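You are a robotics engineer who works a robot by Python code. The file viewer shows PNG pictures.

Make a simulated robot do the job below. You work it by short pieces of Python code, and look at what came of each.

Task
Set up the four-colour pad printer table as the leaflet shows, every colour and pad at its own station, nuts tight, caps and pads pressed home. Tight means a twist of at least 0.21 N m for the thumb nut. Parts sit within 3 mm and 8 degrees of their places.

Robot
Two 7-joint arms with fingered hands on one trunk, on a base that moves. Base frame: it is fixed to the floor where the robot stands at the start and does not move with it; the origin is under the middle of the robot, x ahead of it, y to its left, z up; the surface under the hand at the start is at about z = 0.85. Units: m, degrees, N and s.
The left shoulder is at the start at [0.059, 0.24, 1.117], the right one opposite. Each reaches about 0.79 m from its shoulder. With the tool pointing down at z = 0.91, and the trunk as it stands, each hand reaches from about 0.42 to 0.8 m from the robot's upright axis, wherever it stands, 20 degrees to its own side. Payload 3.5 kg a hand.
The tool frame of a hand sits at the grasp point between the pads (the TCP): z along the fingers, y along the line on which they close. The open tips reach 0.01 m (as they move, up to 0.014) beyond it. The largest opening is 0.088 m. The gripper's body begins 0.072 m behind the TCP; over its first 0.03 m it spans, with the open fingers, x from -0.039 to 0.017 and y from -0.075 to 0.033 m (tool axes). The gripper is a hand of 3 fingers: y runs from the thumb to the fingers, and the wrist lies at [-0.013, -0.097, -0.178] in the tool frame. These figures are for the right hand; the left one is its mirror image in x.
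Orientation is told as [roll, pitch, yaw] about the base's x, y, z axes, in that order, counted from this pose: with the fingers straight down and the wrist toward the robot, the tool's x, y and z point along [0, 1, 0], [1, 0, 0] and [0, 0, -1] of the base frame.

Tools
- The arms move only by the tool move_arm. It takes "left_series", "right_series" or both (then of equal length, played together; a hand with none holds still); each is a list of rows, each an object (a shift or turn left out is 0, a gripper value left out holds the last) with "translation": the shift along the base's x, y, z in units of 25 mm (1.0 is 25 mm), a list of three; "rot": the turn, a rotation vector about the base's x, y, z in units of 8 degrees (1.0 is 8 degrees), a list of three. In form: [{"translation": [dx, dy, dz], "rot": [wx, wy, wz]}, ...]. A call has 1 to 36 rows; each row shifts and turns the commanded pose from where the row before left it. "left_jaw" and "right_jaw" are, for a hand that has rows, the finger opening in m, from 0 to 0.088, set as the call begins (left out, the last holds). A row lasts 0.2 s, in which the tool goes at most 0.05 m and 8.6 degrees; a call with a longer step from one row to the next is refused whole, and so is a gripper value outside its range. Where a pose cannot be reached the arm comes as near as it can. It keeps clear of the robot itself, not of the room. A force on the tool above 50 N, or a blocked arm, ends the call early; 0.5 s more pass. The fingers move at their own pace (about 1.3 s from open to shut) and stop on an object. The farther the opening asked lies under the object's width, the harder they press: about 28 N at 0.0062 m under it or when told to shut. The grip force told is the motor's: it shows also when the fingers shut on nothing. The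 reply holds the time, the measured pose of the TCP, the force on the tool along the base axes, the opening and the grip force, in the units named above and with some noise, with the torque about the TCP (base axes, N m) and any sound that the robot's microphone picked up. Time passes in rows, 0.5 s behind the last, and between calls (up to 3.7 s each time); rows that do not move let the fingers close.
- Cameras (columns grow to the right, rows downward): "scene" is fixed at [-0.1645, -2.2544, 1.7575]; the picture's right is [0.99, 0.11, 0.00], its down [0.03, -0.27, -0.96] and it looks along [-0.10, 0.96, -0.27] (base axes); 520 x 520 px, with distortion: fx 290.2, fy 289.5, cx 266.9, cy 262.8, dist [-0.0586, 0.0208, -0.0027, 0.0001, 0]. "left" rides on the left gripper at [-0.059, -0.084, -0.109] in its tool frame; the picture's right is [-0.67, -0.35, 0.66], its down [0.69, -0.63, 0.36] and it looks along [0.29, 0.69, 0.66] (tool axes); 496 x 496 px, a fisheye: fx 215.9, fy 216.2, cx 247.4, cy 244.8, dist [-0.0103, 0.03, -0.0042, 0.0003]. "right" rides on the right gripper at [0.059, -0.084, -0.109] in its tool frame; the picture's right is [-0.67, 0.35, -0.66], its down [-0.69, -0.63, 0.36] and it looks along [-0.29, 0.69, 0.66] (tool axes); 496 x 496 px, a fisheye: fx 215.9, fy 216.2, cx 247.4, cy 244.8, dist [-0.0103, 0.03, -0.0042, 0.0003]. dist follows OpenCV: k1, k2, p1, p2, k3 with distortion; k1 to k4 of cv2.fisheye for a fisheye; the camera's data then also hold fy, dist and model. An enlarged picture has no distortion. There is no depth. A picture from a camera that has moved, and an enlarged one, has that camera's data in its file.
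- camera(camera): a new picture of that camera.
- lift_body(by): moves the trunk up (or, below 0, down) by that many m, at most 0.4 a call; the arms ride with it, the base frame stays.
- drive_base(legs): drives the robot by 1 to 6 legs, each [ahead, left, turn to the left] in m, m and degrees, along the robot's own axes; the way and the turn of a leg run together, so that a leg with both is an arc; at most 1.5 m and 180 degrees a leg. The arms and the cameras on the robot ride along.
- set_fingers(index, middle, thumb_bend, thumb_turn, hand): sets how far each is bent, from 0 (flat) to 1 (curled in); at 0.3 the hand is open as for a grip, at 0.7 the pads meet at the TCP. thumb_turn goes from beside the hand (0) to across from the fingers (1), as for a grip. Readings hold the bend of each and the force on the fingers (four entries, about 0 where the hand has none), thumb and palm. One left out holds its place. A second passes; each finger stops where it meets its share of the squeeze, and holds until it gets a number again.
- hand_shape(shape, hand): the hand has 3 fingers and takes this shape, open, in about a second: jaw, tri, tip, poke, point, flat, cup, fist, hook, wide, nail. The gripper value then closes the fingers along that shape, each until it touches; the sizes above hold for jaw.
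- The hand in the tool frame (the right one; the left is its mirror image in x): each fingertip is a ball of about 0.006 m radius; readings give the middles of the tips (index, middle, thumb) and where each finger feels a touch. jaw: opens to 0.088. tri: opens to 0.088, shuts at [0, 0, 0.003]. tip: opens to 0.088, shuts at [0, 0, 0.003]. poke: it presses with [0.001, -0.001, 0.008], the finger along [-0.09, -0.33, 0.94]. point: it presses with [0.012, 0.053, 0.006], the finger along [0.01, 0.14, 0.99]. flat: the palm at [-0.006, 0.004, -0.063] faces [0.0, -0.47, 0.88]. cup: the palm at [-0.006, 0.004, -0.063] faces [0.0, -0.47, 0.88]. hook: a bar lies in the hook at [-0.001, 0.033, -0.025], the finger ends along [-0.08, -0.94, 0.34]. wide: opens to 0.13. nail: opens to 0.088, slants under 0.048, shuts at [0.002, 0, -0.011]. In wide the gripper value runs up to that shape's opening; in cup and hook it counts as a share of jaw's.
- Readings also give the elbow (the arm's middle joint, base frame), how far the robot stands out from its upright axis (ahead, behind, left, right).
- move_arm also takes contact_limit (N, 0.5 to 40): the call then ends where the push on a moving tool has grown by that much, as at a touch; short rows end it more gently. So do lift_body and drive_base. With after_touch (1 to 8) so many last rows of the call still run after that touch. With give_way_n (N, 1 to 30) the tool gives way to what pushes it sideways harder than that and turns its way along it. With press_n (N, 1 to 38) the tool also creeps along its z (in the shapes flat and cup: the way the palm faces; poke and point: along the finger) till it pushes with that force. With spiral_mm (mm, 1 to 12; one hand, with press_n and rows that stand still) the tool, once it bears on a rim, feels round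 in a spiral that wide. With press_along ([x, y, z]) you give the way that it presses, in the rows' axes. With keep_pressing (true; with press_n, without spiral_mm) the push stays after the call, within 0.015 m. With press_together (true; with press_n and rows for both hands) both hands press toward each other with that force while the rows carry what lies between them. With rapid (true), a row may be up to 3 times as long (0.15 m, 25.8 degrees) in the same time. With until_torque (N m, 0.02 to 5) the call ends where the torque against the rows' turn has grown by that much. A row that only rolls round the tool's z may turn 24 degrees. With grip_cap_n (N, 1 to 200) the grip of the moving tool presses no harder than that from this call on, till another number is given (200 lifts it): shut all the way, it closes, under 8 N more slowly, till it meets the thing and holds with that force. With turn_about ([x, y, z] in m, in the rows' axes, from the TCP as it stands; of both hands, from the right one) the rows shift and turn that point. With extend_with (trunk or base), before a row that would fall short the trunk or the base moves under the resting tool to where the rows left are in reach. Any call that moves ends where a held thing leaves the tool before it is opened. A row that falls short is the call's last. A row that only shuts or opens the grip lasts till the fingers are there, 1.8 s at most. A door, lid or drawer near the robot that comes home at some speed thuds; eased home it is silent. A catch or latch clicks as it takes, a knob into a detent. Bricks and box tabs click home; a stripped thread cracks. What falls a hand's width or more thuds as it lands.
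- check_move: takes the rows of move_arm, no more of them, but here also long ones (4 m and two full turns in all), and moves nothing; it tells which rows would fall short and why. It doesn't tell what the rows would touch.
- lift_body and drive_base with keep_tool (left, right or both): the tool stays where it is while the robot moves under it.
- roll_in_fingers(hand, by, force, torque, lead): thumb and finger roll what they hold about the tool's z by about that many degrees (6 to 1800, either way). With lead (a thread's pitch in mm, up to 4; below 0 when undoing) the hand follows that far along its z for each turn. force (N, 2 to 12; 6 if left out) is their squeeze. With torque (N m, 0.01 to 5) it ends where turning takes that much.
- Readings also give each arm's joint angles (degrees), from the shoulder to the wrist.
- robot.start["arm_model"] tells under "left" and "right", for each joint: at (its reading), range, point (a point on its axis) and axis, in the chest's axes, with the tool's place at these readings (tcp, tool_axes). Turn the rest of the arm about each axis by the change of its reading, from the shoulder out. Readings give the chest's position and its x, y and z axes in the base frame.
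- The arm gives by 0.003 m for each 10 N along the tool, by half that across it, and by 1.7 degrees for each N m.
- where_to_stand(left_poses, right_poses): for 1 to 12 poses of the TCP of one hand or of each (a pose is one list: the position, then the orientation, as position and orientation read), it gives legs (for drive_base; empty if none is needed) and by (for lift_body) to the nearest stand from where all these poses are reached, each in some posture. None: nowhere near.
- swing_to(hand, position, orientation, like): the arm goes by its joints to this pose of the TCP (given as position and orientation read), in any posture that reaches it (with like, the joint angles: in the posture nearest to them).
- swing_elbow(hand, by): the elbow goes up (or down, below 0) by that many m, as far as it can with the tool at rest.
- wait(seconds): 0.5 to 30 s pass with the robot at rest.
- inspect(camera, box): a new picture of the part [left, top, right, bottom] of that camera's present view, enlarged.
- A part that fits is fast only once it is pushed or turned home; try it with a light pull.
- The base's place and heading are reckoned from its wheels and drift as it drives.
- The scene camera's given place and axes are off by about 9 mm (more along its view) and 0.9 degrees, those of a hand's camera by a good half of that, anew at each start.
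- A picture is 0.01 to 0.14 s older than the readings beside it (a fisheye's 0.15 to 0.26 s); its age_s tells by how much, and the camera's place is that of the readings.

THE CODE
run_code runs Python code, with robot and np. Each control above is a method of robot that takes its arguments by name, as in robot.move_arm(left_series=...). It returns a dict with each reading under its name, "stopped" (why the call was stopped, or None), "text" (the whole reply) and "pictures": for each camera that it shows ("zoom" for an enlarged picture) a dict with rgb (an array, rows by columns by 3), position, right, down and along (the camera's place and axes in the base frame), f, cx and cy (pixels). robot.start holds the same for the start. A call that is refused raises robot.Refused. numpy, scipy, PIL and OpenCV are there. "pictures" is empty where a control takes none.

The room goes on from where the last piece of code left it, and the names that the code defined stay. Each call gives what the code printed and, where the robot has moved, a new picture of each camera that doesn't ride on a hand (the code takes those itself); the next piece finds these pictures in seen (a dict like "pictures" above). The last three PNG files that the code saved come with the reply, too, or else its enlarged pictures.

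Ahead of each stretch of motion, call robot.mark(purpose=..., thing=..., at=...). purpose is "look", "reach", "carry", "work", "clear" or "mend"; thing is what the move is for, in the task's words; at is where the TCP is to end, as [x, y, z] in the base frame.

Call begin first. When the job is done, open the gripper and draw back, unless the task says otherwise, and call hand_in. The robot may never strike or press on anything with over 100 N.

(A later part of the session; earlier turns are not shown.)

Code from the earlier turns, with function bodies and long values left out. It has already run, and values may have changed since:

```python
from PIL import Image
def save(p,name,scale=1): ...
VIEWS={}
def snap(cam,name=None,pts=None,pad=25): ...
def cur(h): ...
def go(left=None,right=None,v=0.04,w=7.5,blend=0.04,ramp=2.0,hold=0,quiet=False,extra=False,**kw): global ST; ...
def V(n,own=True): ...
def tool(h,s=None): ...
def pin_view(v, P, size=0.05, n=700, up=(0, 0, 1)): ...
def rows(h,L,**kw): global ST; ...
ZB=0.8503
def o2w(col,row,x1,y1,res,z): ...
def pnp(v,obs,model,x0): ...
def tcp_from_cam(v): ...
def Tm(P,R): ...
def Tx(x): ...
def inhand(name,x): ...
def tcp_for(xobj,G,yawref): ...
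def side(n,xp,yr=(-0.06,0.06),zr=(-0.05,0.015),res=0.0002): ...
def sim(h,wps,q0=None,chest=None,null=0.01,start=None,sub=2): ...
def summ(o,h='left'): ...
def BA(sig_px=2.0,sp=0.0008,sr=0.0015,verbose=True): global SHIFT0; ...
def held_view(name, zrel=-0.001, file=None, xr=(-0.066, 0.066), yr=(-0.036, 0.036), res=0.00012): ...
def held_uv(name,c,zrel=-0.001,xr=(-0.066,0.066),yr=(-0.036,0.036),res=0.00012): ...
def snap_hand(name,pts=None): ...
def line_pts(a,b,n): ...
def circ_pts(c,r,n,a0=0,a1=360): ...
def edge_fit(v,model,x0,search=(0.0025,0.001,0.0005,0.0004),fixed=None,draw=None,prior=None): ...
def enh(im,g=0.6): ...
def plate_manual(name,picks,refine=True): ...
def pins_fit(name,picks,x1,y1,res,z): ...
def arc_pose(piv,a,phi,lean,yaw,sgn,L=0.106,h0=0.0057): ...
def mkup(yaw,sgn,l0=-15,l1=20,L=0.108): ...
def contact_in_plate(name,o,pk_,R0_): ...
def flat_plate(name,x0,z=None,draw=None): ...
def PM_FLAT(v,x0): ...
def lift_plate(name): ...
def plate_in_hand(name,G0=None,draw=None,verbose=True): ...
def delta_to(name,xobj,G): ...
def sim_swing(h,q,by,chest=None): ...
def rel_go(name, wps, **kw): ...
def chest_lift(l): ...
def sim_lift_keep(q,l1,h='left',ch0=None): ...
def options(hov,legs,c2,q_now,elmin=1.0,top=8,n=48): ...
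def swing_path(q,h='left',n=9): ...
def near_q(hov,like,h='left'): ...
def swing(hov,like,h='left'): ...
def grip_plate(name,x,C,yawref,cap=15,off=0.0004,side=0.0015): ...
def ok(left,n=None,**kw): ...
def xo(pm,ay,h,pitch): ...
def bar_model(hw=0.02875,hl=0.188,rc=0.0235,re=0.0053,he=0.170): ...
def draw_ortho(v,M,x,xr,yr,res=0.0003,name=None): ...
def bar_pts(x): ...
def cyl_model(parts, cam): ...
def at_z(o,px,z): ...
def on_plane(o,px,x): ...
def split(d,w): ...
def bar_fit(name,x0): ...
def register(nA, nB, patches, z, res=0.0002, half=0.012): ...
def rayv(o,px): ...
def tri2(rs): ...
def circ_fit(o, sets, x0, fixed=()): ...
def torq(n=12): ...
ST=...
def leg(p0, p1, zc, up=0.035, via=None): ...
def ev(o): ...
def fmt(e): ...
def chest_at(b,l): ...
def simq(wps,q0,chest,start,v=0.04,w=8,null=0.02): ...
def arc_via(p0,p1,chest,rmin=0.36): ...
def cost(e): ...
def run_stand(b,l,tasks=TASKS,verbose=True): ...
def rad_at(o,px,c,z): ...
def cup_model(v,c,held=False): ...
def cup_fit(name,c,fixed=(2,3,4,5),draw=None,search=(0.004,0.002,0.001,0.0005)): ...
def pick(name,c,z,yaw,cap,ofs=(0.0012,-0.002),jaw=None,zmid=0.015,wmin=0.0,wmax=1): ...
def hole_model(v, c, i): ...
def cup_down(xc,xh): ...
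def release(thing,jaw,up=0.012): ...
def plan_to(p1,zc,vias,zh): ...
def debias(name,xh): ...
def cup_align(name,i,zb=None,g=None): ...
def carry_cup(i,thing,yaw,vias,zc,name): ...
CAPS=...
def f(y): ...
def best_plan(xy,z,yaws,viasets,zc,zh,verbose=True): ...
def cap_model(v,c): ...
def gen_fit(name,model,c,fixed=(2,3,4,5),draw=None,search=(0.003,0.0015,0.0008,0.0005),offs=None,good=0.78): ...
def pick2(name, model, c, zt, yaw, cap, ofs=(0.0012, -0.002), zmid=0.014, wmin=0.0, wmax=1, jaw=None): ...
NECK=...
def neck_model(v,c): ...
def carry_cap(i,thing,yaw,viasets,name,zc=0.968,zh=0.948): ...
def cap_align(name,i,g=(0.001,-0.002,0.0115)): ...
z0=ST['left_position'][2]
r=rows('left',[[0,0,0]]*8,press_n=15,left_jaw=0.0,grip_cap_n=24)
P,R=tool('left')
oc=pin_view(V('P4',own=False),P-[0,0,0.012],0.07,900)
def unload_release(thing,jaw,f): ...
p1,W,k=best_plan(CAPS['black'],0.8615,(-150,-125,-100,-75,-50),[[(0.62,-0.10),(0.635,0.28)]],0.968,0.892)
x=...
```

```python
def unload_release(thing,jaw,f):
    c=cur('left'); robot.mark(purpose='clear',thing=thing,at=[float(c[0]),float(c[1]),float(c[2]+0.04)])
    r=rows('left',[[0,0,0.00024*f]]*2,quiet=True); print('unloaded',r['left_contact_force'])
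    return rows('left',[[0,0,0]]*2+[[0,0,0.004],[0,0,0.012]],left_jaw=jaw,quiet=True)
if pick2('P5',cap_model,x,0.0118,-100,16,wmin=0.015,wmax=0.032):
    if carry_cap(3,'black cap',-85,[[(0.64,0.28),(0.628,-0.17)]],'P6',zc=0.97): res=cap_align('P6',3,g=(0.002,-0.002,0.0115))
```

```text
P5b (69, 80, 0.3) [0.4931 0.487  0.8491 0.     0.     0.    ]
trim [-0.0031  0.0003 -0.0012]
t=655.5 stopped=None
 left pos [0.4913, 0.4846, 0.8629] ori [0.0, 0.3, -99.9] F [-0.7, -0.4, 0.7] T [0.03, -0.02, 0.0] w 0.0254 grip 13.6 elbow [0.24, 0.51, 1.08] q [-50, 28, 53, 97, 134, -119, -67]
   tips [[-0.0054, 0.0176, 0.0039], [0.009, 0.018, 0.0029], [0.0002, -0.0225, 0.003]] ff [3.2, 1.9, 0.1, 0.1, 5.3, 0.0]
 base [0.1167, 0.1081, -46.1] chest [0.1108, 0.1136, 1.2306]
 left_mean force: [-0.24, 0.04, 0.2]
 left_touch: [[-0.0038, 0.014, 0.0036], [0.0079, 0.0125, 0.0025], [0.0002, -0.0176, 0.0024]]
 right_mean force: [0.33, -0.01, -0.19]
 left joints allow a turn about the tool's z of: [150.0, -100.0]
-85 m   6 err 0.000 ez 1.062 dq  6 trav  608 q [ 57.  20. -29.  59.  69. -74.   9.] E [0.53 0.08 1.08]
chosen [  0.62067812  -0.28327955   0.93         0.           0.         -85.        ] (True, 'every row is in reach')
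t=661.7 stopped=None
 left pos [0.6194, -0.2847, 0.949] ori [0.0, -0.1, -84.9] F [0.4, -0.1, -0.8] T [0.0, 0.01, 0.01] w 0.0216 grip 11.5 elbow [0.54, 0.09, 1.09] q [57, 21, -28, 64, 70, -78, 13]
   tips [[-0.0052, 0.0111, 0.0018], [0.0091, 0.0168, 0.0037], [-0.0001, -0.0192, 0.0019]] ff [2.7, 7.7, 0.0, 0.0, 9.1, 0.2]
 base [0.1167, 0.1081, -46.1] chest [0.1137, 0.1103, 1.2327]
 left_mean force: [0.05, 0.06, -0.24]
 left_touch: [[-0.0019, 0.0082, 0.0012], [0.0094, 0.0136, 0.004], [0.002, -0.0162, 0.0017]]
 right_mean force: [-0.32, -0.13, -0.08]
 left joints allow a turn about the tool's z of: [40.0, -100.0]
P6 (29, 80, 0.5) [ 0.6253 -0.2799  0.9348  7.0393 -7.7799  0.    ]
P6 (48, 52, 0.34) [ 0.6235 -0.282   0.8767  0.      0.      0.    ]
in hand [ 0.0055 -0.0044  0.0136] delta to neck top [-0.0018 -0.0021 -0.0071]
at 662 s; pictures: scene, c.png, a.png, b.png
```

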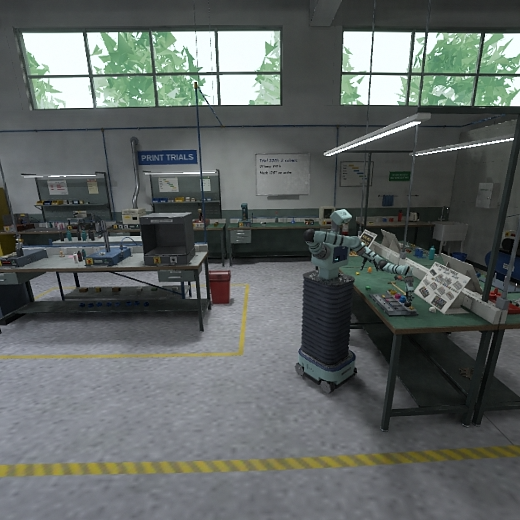

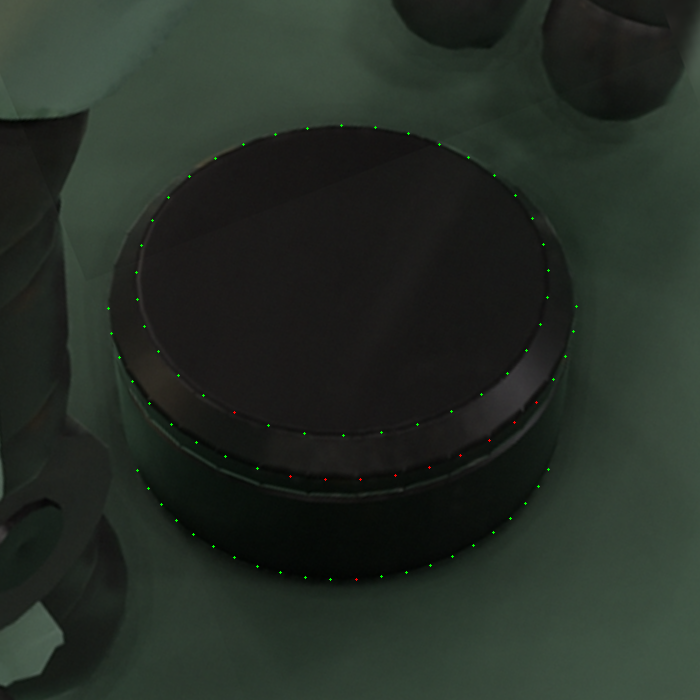

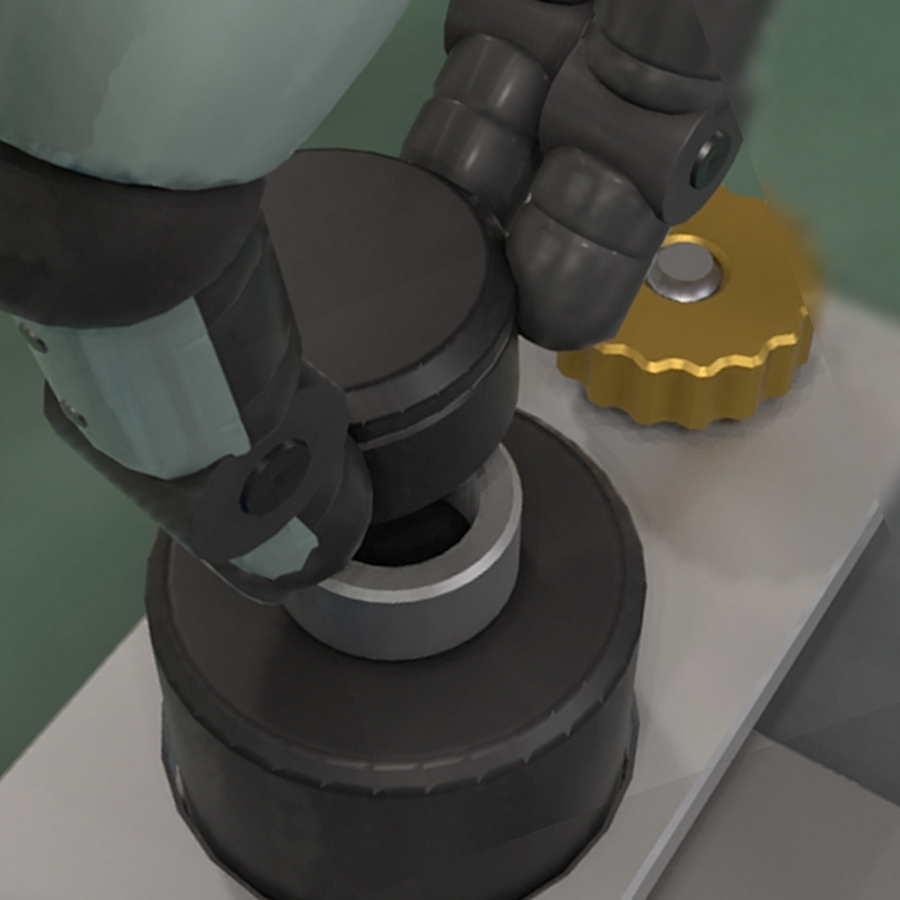

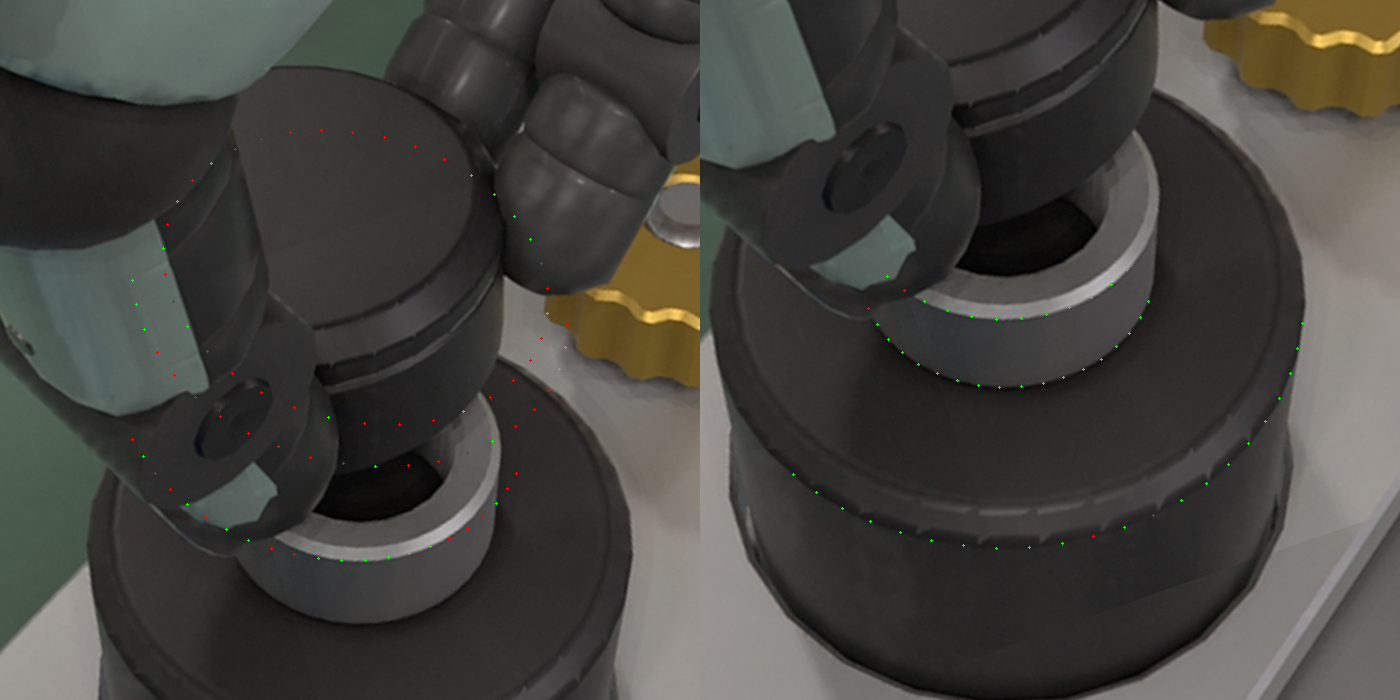

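```python
P,R=tool('left'); v=snap('left','P7',[P,NECK[3],NECK[3]-[0,0,0.02]],pad=28); print(v['reading'].get('time_s'),v['reading'].keys())
P,R=tcp_from_cam(VIEWS['P7']); v=V('P7',own=False)
oc=pin_view(v,P+R@[0.008,-0.002,0.006],0.05,1000); Image.fromarray(enh(oc['rgb'],0.6)).save('a.png')
xn,qn=gen_fit('P7',neck_model,NECK[3]-[0,0,0.0505],fixed=(2,3,4,5),search=(0.002,0.001,0.0005),good=0.7); print(P)
```

```text
None dict_keys(['stopped', 'text', 'taken'])
P7 (47, 52, 0.32) [ 0.6235 -0.282   0.8767  0.      0.      0.    ]
[ 0.62025398 -0.28475219  0.94843541]
at 662 s; pictures: a.png
```

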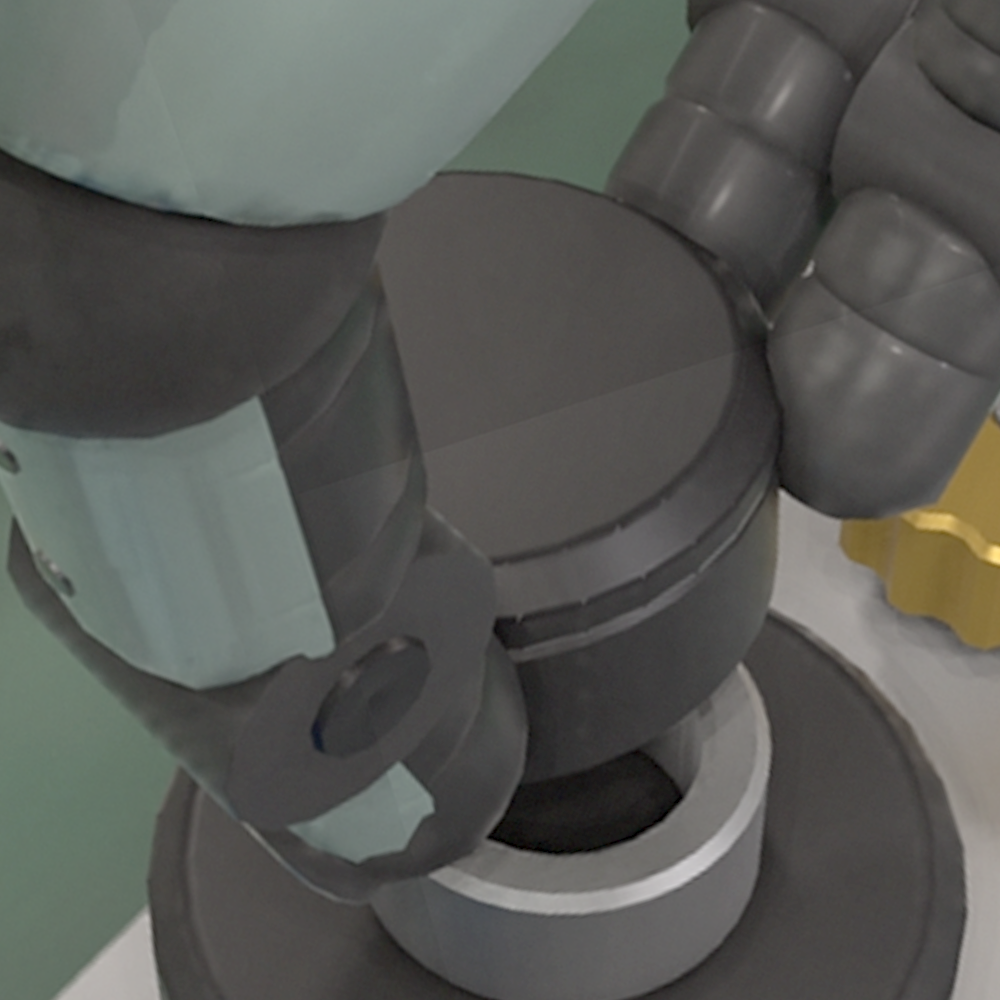

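```python
xk,e=circ_fit(oc,[(0.014,0.0135,[(450,171),(550,180),(640,213),(712,280),(735,360),(712,445),(660,500),(580,542),(497,563)]),(0.016,0.0114,[(780,420),(757,495),(700,555),(620,597),(530,622)]),(0.016,0,[(735,670),(660,735),(590,765),(525,785)])],[*(P+R@[0.009,-0.002,0.012]),0,0]); print(xk.round(4),e,(R.T@(xk[:3]-P)).round(4))
xc,q=edge_fit(v,cap_model(v,xk),[*xk,0],search=(0.0006,0.0004),fixed=(5,),draw=('b.png',800)); print(q,xc.round(4)); print((xn[:3]+[0,0,0.051]-xc[:3]).round(4))
```

```text
[ 0.6301 -0.2811  0.9378  1.3582  2.6048] [-0.04  0.04  0.09 -0.11 -0.31 -0.15 -0.09 -0.08 -0.02  0.02  0.3   0.28  0.06 -0.05  0.15  0.03 -0.18 -0.02] [ 0.0101 -0.0028  0.0106]
(38, 80, 0.7) [ 0.63   -0.2806  0.9382  1.7819  2.3673  0.    ]
[-0.0065 -0.0014 -0.0105]
at 662 s; pictures: b.png
```

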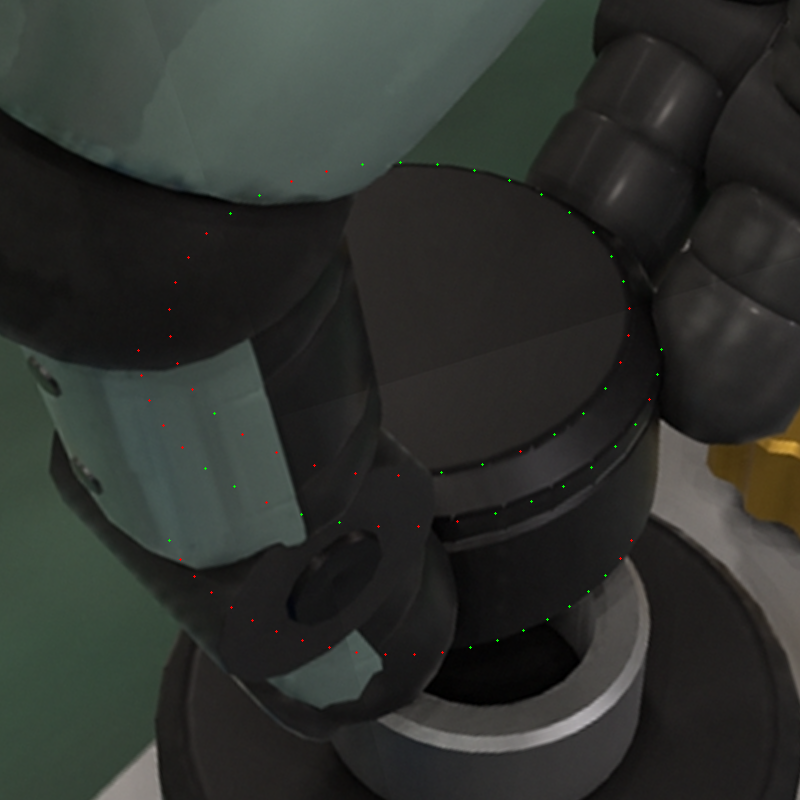

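```python
robot.mark(purpose='carry',thing='black cap',at=[0.613,-0.286,0.934])
r=rows('left',[[-0.002,-0.0004,-0.001],[-0.0028,-0.0005,-0.0025],[-0.0016,-0.0003,-0.003],[0,0,-0.001],[0,0,0],[0,0,0]],grip_cap_n=8)
P,R=tool('left'); v=snap('left','P8',[P,NECK[3],NECK[3]-[0,0,0.02]],pad=28)
P,R=tcp_from_cam(VIEWS['P8']); v=V('P8',own=False)
def cap_model_r(v,c):
    az=np.arctan2(v['position'][1]-c[1],v['position'][0]-c[0])
    return cyl_model([(0.016,0,8,70,14),(0.014,0.0135,0,180,26),(0.016,0.0114,5,85,14)],az)
xc,q=gen_fit('P8',cap_model_r,P+R@[0.0101,-0.0028,0.0106],fixed=(5,),search=(0.0015,0.0008,0.0005),good=0.7); o1=edge_fit.last
xn,qn=gen_fit('P8',neck_model,NECK[3]+[0.002,0,-0.0505],fixed=(2,3,4,5),search=(0.002,0.001,0.0005),good=0.7); o2=edge_fit.last
Image.fromarray(np.hstack([enh(o1['rgb'],0.6),enh(o2['rgb'],0.6)])).save('b.png'); print((R.T@(xc[:3]-P)).round(4),(xn[:3]+[0,0,0.051]-xc[:3]).round(4))
```

```text
t=663.1 stopped=None
 left pos [0.6135, -0.2847, 0.9416] ori [0.0, -0.1, -84.9] F [0.0, 0.5, 0.3] T [0.03, 0.04, -0.03] w 0.0233 grip 5.7 elbow [0.53, 0.09, 1.08] q [56, 21, -29, 64, 69, -77, 13]
   tips [[-0.0055, 0.0133, 0.0021], [0.0096, 0.0188, 0.0036], [0.0005, -0.0192, 0.0016]] ff [0.7, 5.2, 0.0, 0.0, 5.2, 0.0]
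 base [0.1167, 0.1081, -46.1] chest [0.1137, 0.1104, 1.2327]
 left_mean force: [-0.03, 0.46, -0.01]
 left_touch: [[-0.0019, 0.0093, 0.0027], [0.008, 0.013, 0.0037], [0.0027, -0.0151, 0.0021]]
 right_mean force: [-0.09, 0.08, 0.14]
 left joints allow a turn about the tool's z of: [40.0, -100.0]
P8 (48, 54, 0.32) [ 0.6247 -0.2807  0.932   1.5964  4.3896  0.    ]
P8 (30, 52, 0.74) [ 0.6245 -0.283   0.8767  0.      0.      0.    ]
[ 0.0094 -0.0033  0.0096] [-0.0002 -0.0023 -0.0043]
at 663 s; pictures: scene, b.png
```

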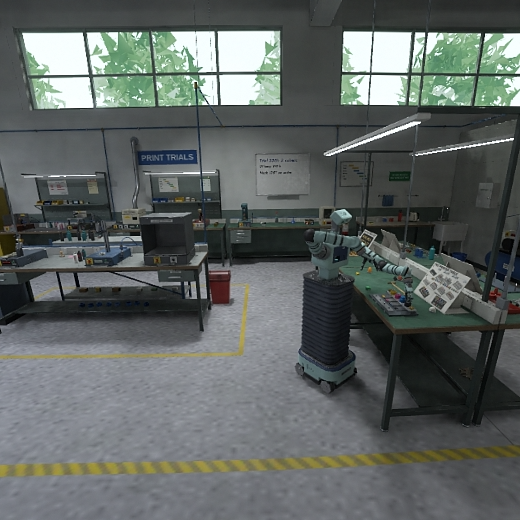

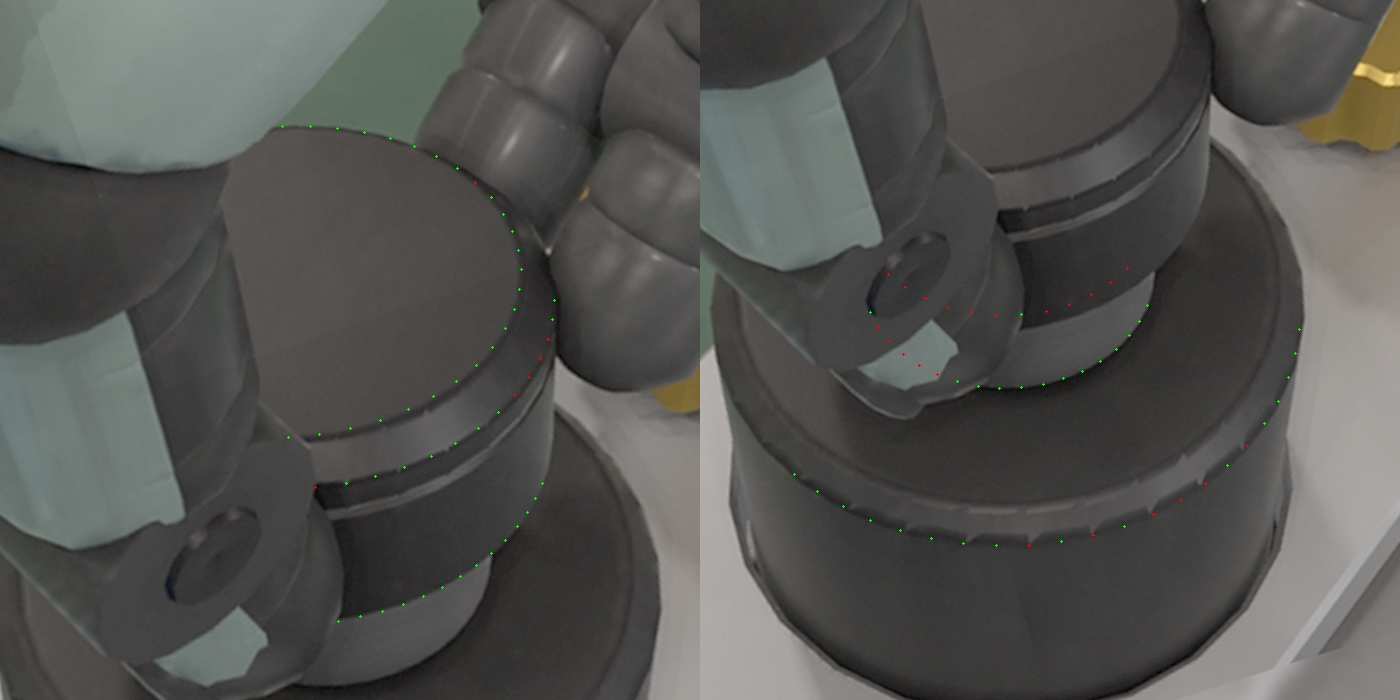

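```python
z0=ST['left_position'][2]; off=(xc[:3]-P)
L=[[-0.0001,-0.0011,-0.0005,-0.6,-1.8,0],[0,-0.0007,-0.001,-0.4,-1.4,0]]+[[0,0,-0.0012]]*7+[[0,0,0]]
r=rows('left',L,contact_limit=2,turn_about=off.tolist()); print('down',z0-r['left_position'][2])
P,R=tool('left'); v=snap('left','P9',[P,NECK[3],NECK[3]-[0,0,0.02]],pad=28)
P,R=tcp_from_cam(VIEWS['P9']); v=V('P9',own=False)
xc,q=gen_fit('P9',cap_model_r,P+R@[0.0094,-0.0033,0.0096],fixed=(5,),search=(0.0015,0.0008,0.0005),good=0.75); o1=edge_fit.last
xn,qn=gen_fit('P9',neck_model,NECK[3]+[0.002,-0.001,-0.0505],fixed=(2,3,4,5),search=(0.002,0.001,0.0005),good=0.7); o2=edge_fit.last
Image.fromarray(np.hstack([enh(o1['rgb'],0.6),enh(o2['rgb'],0.6)])).save('b.png'); print((R.T@(xc[:3]-P)).round(4),(xn[:3]+[0,0,0.051]-xc[:3]).round(4))
```

```text
t=664.1 stopped=stopped in row 2 (left hand): the force on the tool changed by as much as was asked; the commanded pose now lies on the row's line, as far along as the tool got
 left pos [0.6131, -0.2849, 0.9416] ori [1.3, -0.5, -85.0] F [0.1, 0.0, 1.0] T [0.01, -0.01, 0.02] w 0.0230 grip 6.3 elbow [0.53, 0.09, 1.08] q [55, 21, -29, 66, 67, -76, 14]
   tips [[-0.0055, 0.0133, 0.0021], [0.0088, 0.0179, 0.0028], [-0.0003, -0.0198, 0.0023]] ff [0.5, 6.1, 0.0, 0.0, 5.9, 0.1]
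 base [0.1167, 0.1081, -46.1] chest [0.1138, 0.1102, 1.2327]
 left_touch: [[-0.0021, 0.0086, 0.0031], [0.0081, 0.0137, 0.0028], [0.0017, -0.0167, 0.0034]]
 left joints allow a turn about the tool's z of: [40.0, -100.0]
 stopped in row 2 (left hand): the force on the tool changed by as much as was asked; the commanded pose now lies on the row's line, as far along as the tool got
down 0.0
P9 (38, 54, 0.52) [ 0.6271 -0.2873  0.9248 -8.5408 -1.7893  0.    ]
P9 (29, 52, 0.43) [ 0.6225 -0.2828  0.8767  0.      0.      0.    ]
[0.013  0.0033 0.0166] [-0.0046  0.0045  0.0029]
at 664 s; pictures: scene, b.png
```

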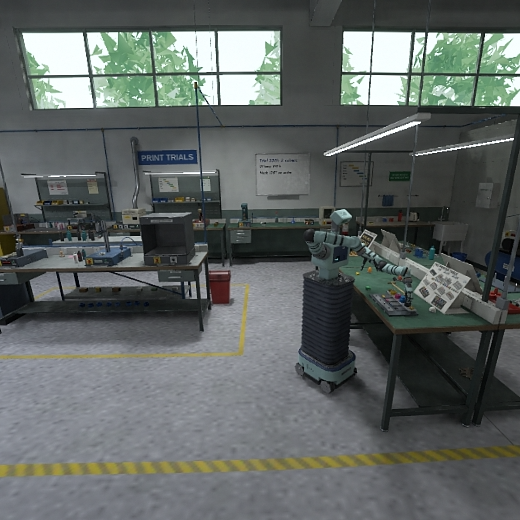

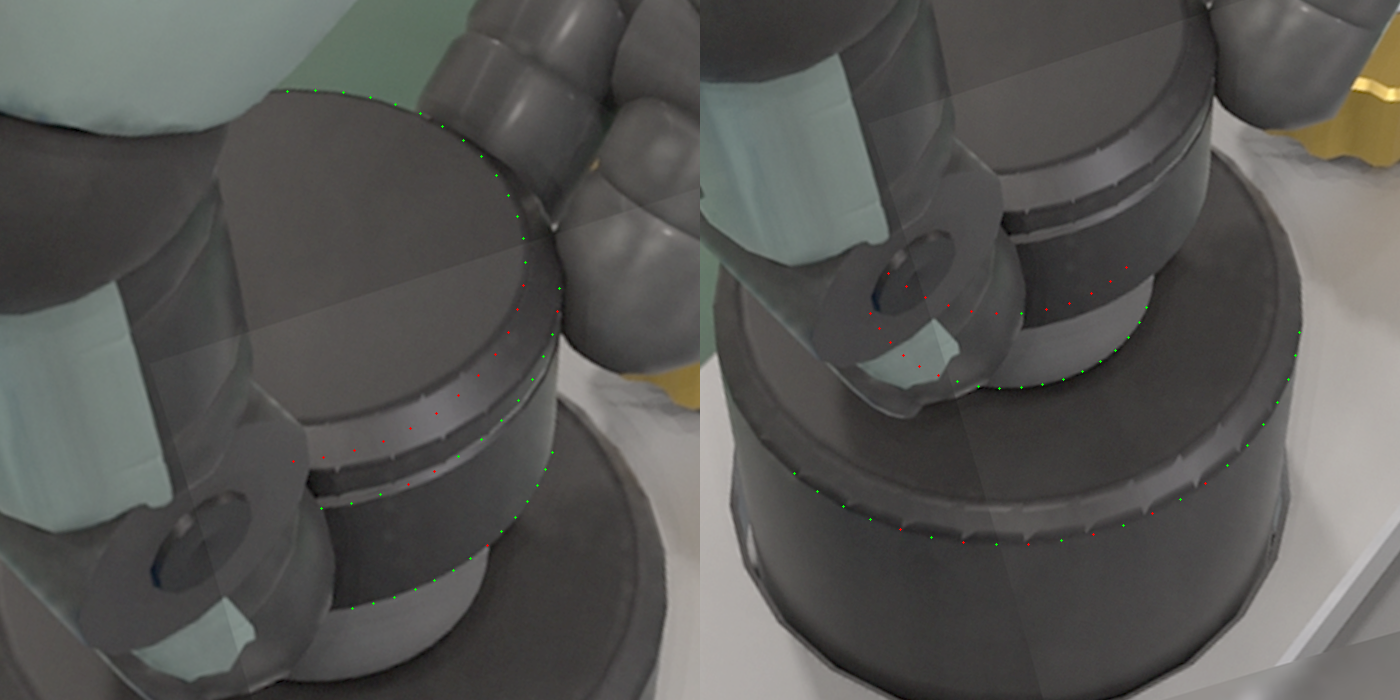

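```python
z0=ST['left_position'][2]; P,R=tool('left'); off=R@[0.0094,-0.003,0.0105]
L=[[-0.0013,-0.0012,0,-0.4,-1.4,0]]+[[0,0,-0.0012]]*6+[[0,0,0]]
r=rows('left',L,contact_limit=3,turn_about=off.tolist()); print('down',z0-r['left_position'][2])
P,R=tool('left'); v=snap('left','P10',[P,NECK[3],NECK[3]-[0,0,0.02]],pad=28)
oc=pin_view(V('P10',own=False),NECK[3]+[0.0015,-0.001,-0.004],0.06,900); Image.fromarray(enh(oc['rgb'],0.6)).save('a.png')
```

```text
t=665.5 stopped=stopped in row 5 (left hand): the force on the tool changed by as much as was asked; the commanded pose now lies on the row's line, as far along as the tool got
 left pos [0.6126, -0.2871, 0.9399] ori [3.2, -1.5, -85.0] F [-0.1, 0.1, 1.6] T [-0.01, 0.0, 0.01] w 0.0212 grip 7.5 elbow [0.53, 0.09, 1.08] q [54, 21, -30, 68, 65, -75, 14]
   tips [[-0.0047, 0.011, 0.0019], [0.0088, 0.0167, 0.0041], [-0.0016, -0.019, 0.0025]] ff [1.4, 5.3, 0.0, 0.0, 5.9, 0.1]
 base [0.1167, 0.1081, -46.1] chest [0.1137, 0.1103, 1.2327]
 left_touch: [[-0.0019, 0.0078, 0.0026], [0.0087, 0.0133, 0.0036], [0.0012, -0.0149, 0.0035]]
 left joints allow a turn about the tool's z of: [40.0, -110.0]
 stopped in row 5 (left hand): the force on the tool changed by as much as was asked; the commanded pose now lies on the row's line, as far along as the tool got
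down 0.0017000000000000348
at 666 s; pictures: scene, a.png
```

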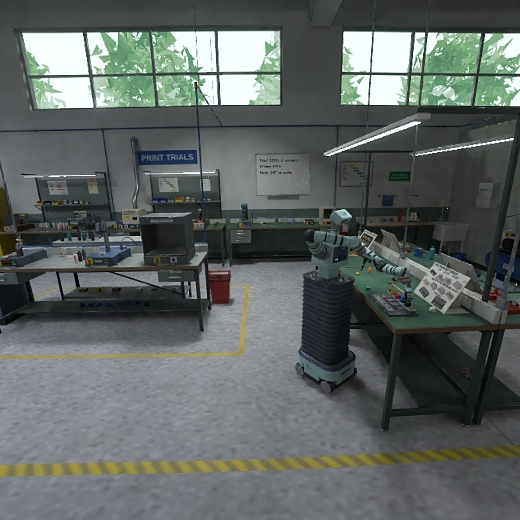

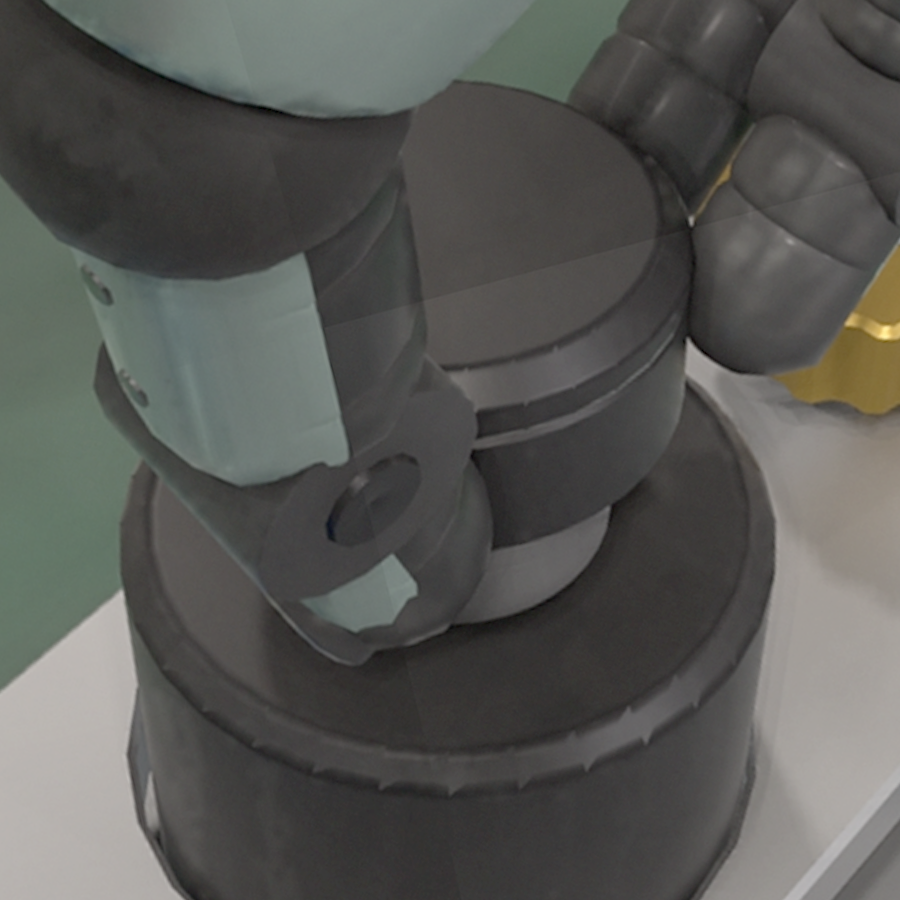

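```python
P,R=tcp_from_cam(VIEWS['P10'])
xk,e=circ_fit(oc,[(0.014,0.0135,[(455,82),(540,93),(600,121),(645,170),(657,220),(640,275),(595,320),(520,355),(450,367)]),(0.016,0.0114,[(692,260),(670,315),(620,365),(550,395),(480,410)]),(0.016,0,[(683,410),(660,462),(610,505),(555,533),(495,549)])],[*(P+R@[0.009,-0.002,0.012]),0,0]); print(xk.round(4),e,(R.T@(xk[:3]-P)).round(4))
cs=[(0.0226,0.0381,[(120,540),(150,640),(255,745),(385,787),(452,795),(585,765),(700,690),(775,550)]),(0.0111,0.0414,[(460,624),(540,605),(590,565),(608,520)])]
for fx in ((3,4),(2,3,4)):
    xq,e=circ_fit(oc,cs,[0.623,-0.282,0.8767,0,0],fixed=fx); print(xq.round(4),e,'delta',(xq[:3]+[0,0,0.051]-xk[:3]).round(4))
print(oc['position'])
```

```text
[ 0.6242 -0.2825  0.929   0.892   4.063 ] [-0.08  0.16  0.05 -0.17 -0.22 -0.07  0.05  0.13  0.08  0.03  0.07  0.21 -0.11 -0.3  -0.04  0.15  0.01  0.01 -0.03] [ 0.01   -0.003   0.0103]
[ 0.6245 -0.2835  0.8749  0.      0.    ] [ 0.38 -0.08 -0.01 -0.16  0.09 -0.4  -0.6   0.27  0.28  0.4   0.35  0.1 ] delta [ 0.0003 -0.001  -0.0031]
[ 0.6236 -0.2827  0.8767  0.      0.    ] [ 0.11 -0.23 -0.05 -0.17  0.08 -0.44 -0.72 -0.03  0.46  0.52  0.36 -0.  ] delta [-0.0006 -0.0001 -0.0013]
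[ 0.54229602 -0.20568072  1.04433685]
at 666 s; pictures: none, as the robot has not moved
```

```python
z0=ST['left_position'][2]
r=rows('left',[[-0.0007,0.0003,0.0004],[-0.0007,0.0003,0]]+[[0,0,0]]*5,press_n=2); print('down',z0-r['left_position'][2])
P,R=tool('left'); v=snap('left','P11',[P,NECK[3],NECK[3]-[0,0,0.02]],pad=28)
oc=pin_view(V('P11',own=False),NECK[3]+[0.0015,-0.001,-0.004],0.06,900); Image.fromarray(enh(oc['rgb'],0.6)).save('a.png')
```

```text
t=667.1 stopped=None
 left pos [0.6111, -0.2863, 0.9397] ori [3.2, -1.5, -85.0] F [1.2, -0.3, 1.6] T [0.0, 0.05, 0.0] w 0.0202 grip 5.9 elbow [0.53, 0.09, 1.07] q [54, 21, -30, 68, 65, -75, 14]
   tips [[-0.0041, 0.0112, 0.0026], [0.0103, 0.0164, 0.0046], [0.0004, -0.0202, 0.0034]] ff [0.6, 4.6, 0.0, 0.1, 4.9, 0.0]
 base [0.1167, 0.1081, -46.1] chest [0.1135, 0.1104, 1.2327]
 left_mean force: [-0.16, -0.41, 1.65]
 left_touch: [[-0.0029, 0.0075, 0.0033], [0.0087, 0.012, 0.003], [0.0016, -0.0152, 0.0028]]
 right_mean force: [0.04, 0.09, 0.28]
 left joints allow a turn about the tool's z of: [40.0, -110.0]
down 0.00019999999999997797
at 667 s; pictures: scene, a.png
```

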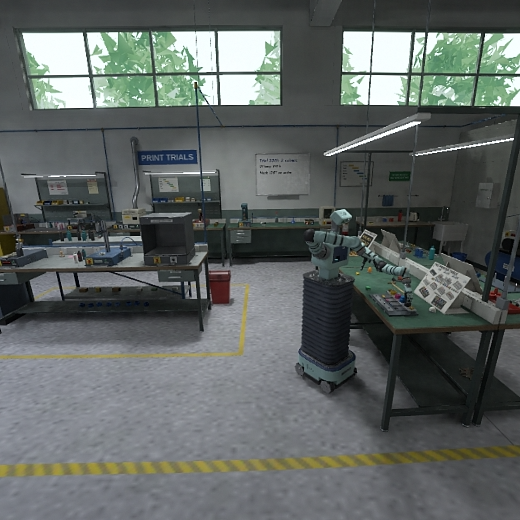

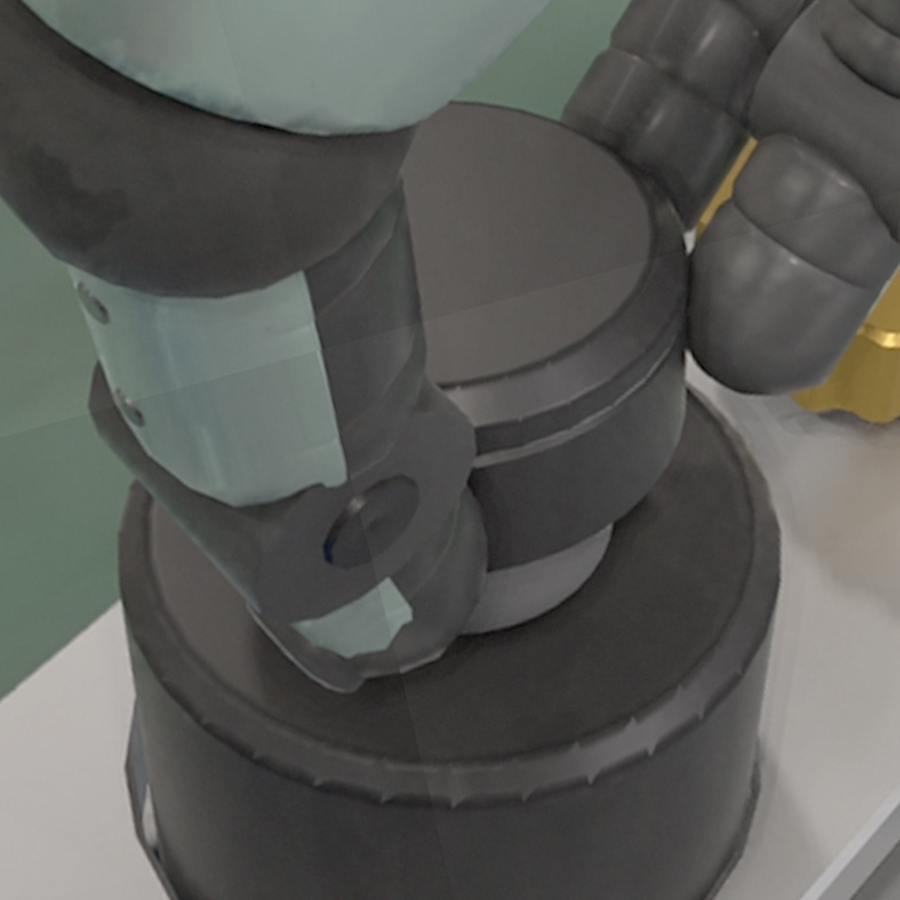

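```python
P,R=tcp_from_cam(VIEWS['P11']); v=V('P11',own=False)
xk,e=circ_fit(oc,[(0.014,0.0135,[(452,101),(530,110),(590,137),(635,183),(652,237),(635,293),(590,338),(520,372),(445,387)]),(0.016,0.0114,[(688,275),(668,333),(618,382),(550,413),(478,429)]),(0.016,0,[(683,425),(660,478),(612,523),(555,553),(490,572)])],[*(P+R@[0.009,-0.002,0.012]),0,0]); print(xk.round(4),e,(R.T@(xk[:3]-P)).round(4))
xc,q=edge_fit(v,cap_model_r(v,xk),[*xk,0],search=(0.0004,0.0003),fixed=(5,),draw=(None,700)); print(q,xc.round(4)); o1=edge_fit.last
# cup from P7 (well seen), tied to this view by the nut / bar
def cup_top_model(v,c):
    az=np.arctan2(v['position'][1]-c[1],v['position'][0]-c[0])
    return cyl_model([(0.0111,0.0414,5,70,12),(0.0226,0.0381,-80,95,40)],az)
for n in ('P7','P10','P11'):
    xq,q=edge_fit(V(n,own=False),cup_top_model(V(n,own=False),[0.623,-0.282]),[0.6235,-0.282,0.8767,0,0,0],search=(0.0015,0.0008,0.0004),fixed=(3,4,5),draw=(None,700)); print(n,q,xq.round(4))
Image.fromarray(np.hstack([enh(o1['rgb'],0.6),enh(edge_fit.last['rgb'],0.6)])).save('b.png')
xq,q=edge_fit(V('P7',own=False),neck_model(V('P7',own=False),[0.623,-0.282]),[0.6235,-0.282,0.8767,0,0,0],search=(0.0008,0.0004),fixed=(3,4,5)); print('P7 neck z free',q,xq.round(4))
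```

```text
[ 0.6226 -0.2805  0.9295  0.9506  4.5624] [-0.07  0.2   0.02 -0.27 -0.22 -0.07  0.03  0.1   0.11  0.03  0.18  0.2  -0.08 -0.34  0.06  0.1   0.02 -0.03 -0.01] [ 0.0103 -0.003   0.0104]
(48, 54, 0.36) [ 0.6221 -0.2799  0.9301  0.3704  5.7529  0.    ]
P7 (45, 52, 0.22) [ 0.623  -0.2814  0.8781  0.      0.      0.    ]
P10 (49, 52, 0.21) [ 0.6232 -0.2822  0.8771  0.      0.      0.    ]
P11 (47, 52, 0.29) [ 0.622  -0.2812  0.8779  0.      0.      0.    ]
P7 neck z free (46, 52, 0.23) [ 0.6232 -0.2816  0.8775  0.      0.      0.    ]
at 667 s; pictures: b.png
```

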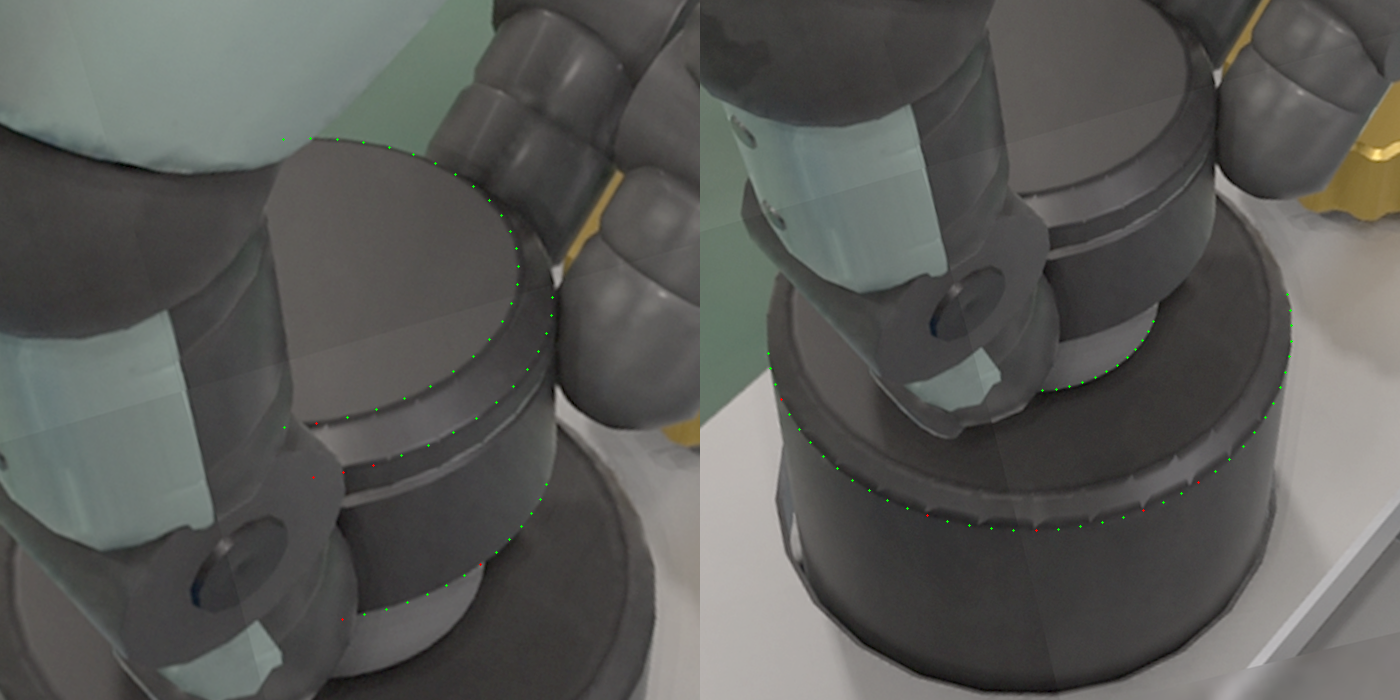

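```python
z0=ST['left_position'][2]
r=rows('left',[[-0.0005,0,0.0014],[-0.0013,0.0001,0],[0,0,-0.001],[0,0,-0.0012],[0,0,-0.0012],[0,0,-0.0012],[0,0,-0.0012],[0,0,0]],contact_limit=3.5); print('down',z0-r['left_position'][2])
P,R=tool('left'); v=snap('left','P12',[P,NECK[3],NECK[3]-[0,0,0.02]],pad=28)
oc=pin_view(V('P12',own=False),NECK[3]+[0.0015,-0.001,-0.004],0.06,900); Image.fromarray(enh(oc['rgb'],0.6)).save('a.png')
P,R=tcp_from_cam(VIEWS['P12']); v=V('P12',own=False)
xc,q=edge_fit(v,cap_model_r(v,xk),[*(P+R@[0.0103,-0.003,0.0104]),0.5,3,0],search=(0.001,0.0005,0.0003),fixed=(5,),draw=('b.png',700)); print(q,xc.round(4))
xq,q=edge_fit(v,cup_top_model(v,[0.623,-0.282]),[0.6225,-0.2815,0.8775,0,0,0],search=(0.0015,0.0008,0.0004),fixed=(3,4,5)); print(q,xq.round(4),(xq[:3]+[0,0,0.051]-xc[:3]).round(4))
```

```text
t=668.9 stopped=None
 left pos [0.6092, -0.2847, 0.9355] ori [3.2, -1.5, -85.0] F [0.8, -0.1, 0.5] T [0.03, 0.0, 0.02] w 0.0226 grip 3.2 elbow [0.53, 0.1, 1.07] q [54, 21, -30, 68, 64, -75, 14]
   tips [[-0.0051, 0.0136, 0.0023], [0.0088, 0.017, 0.0032], [0.0013, -0.0208, 0.0023]] ff [0.1, 3.7, 0.0, 0.1, 3.5, 0.0]
 base [0.1167, 0.1081, -46.1] chest [0.1137, 0.1103, 1.2327]
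 left_touch: [None, [0.0089, 0.0126, 0.0038], [0.0031, -0.0161, 0.003]]
 left joints allow a turn about the tool's z of: [40.0, -110.0]
down 0.0041999999999999815
(41, 54, 0.28) [ 0.6211 -0.281   0.9239  0.007   1.7256  0.    ]
(25, 52, 0.66) [ 0.6216 -0.2811  0.8798  0.      0.      0.    ] [ 0.0005 -0.0001  0.0069]
at 669 s; pictures: scene, a.png, b.png
```

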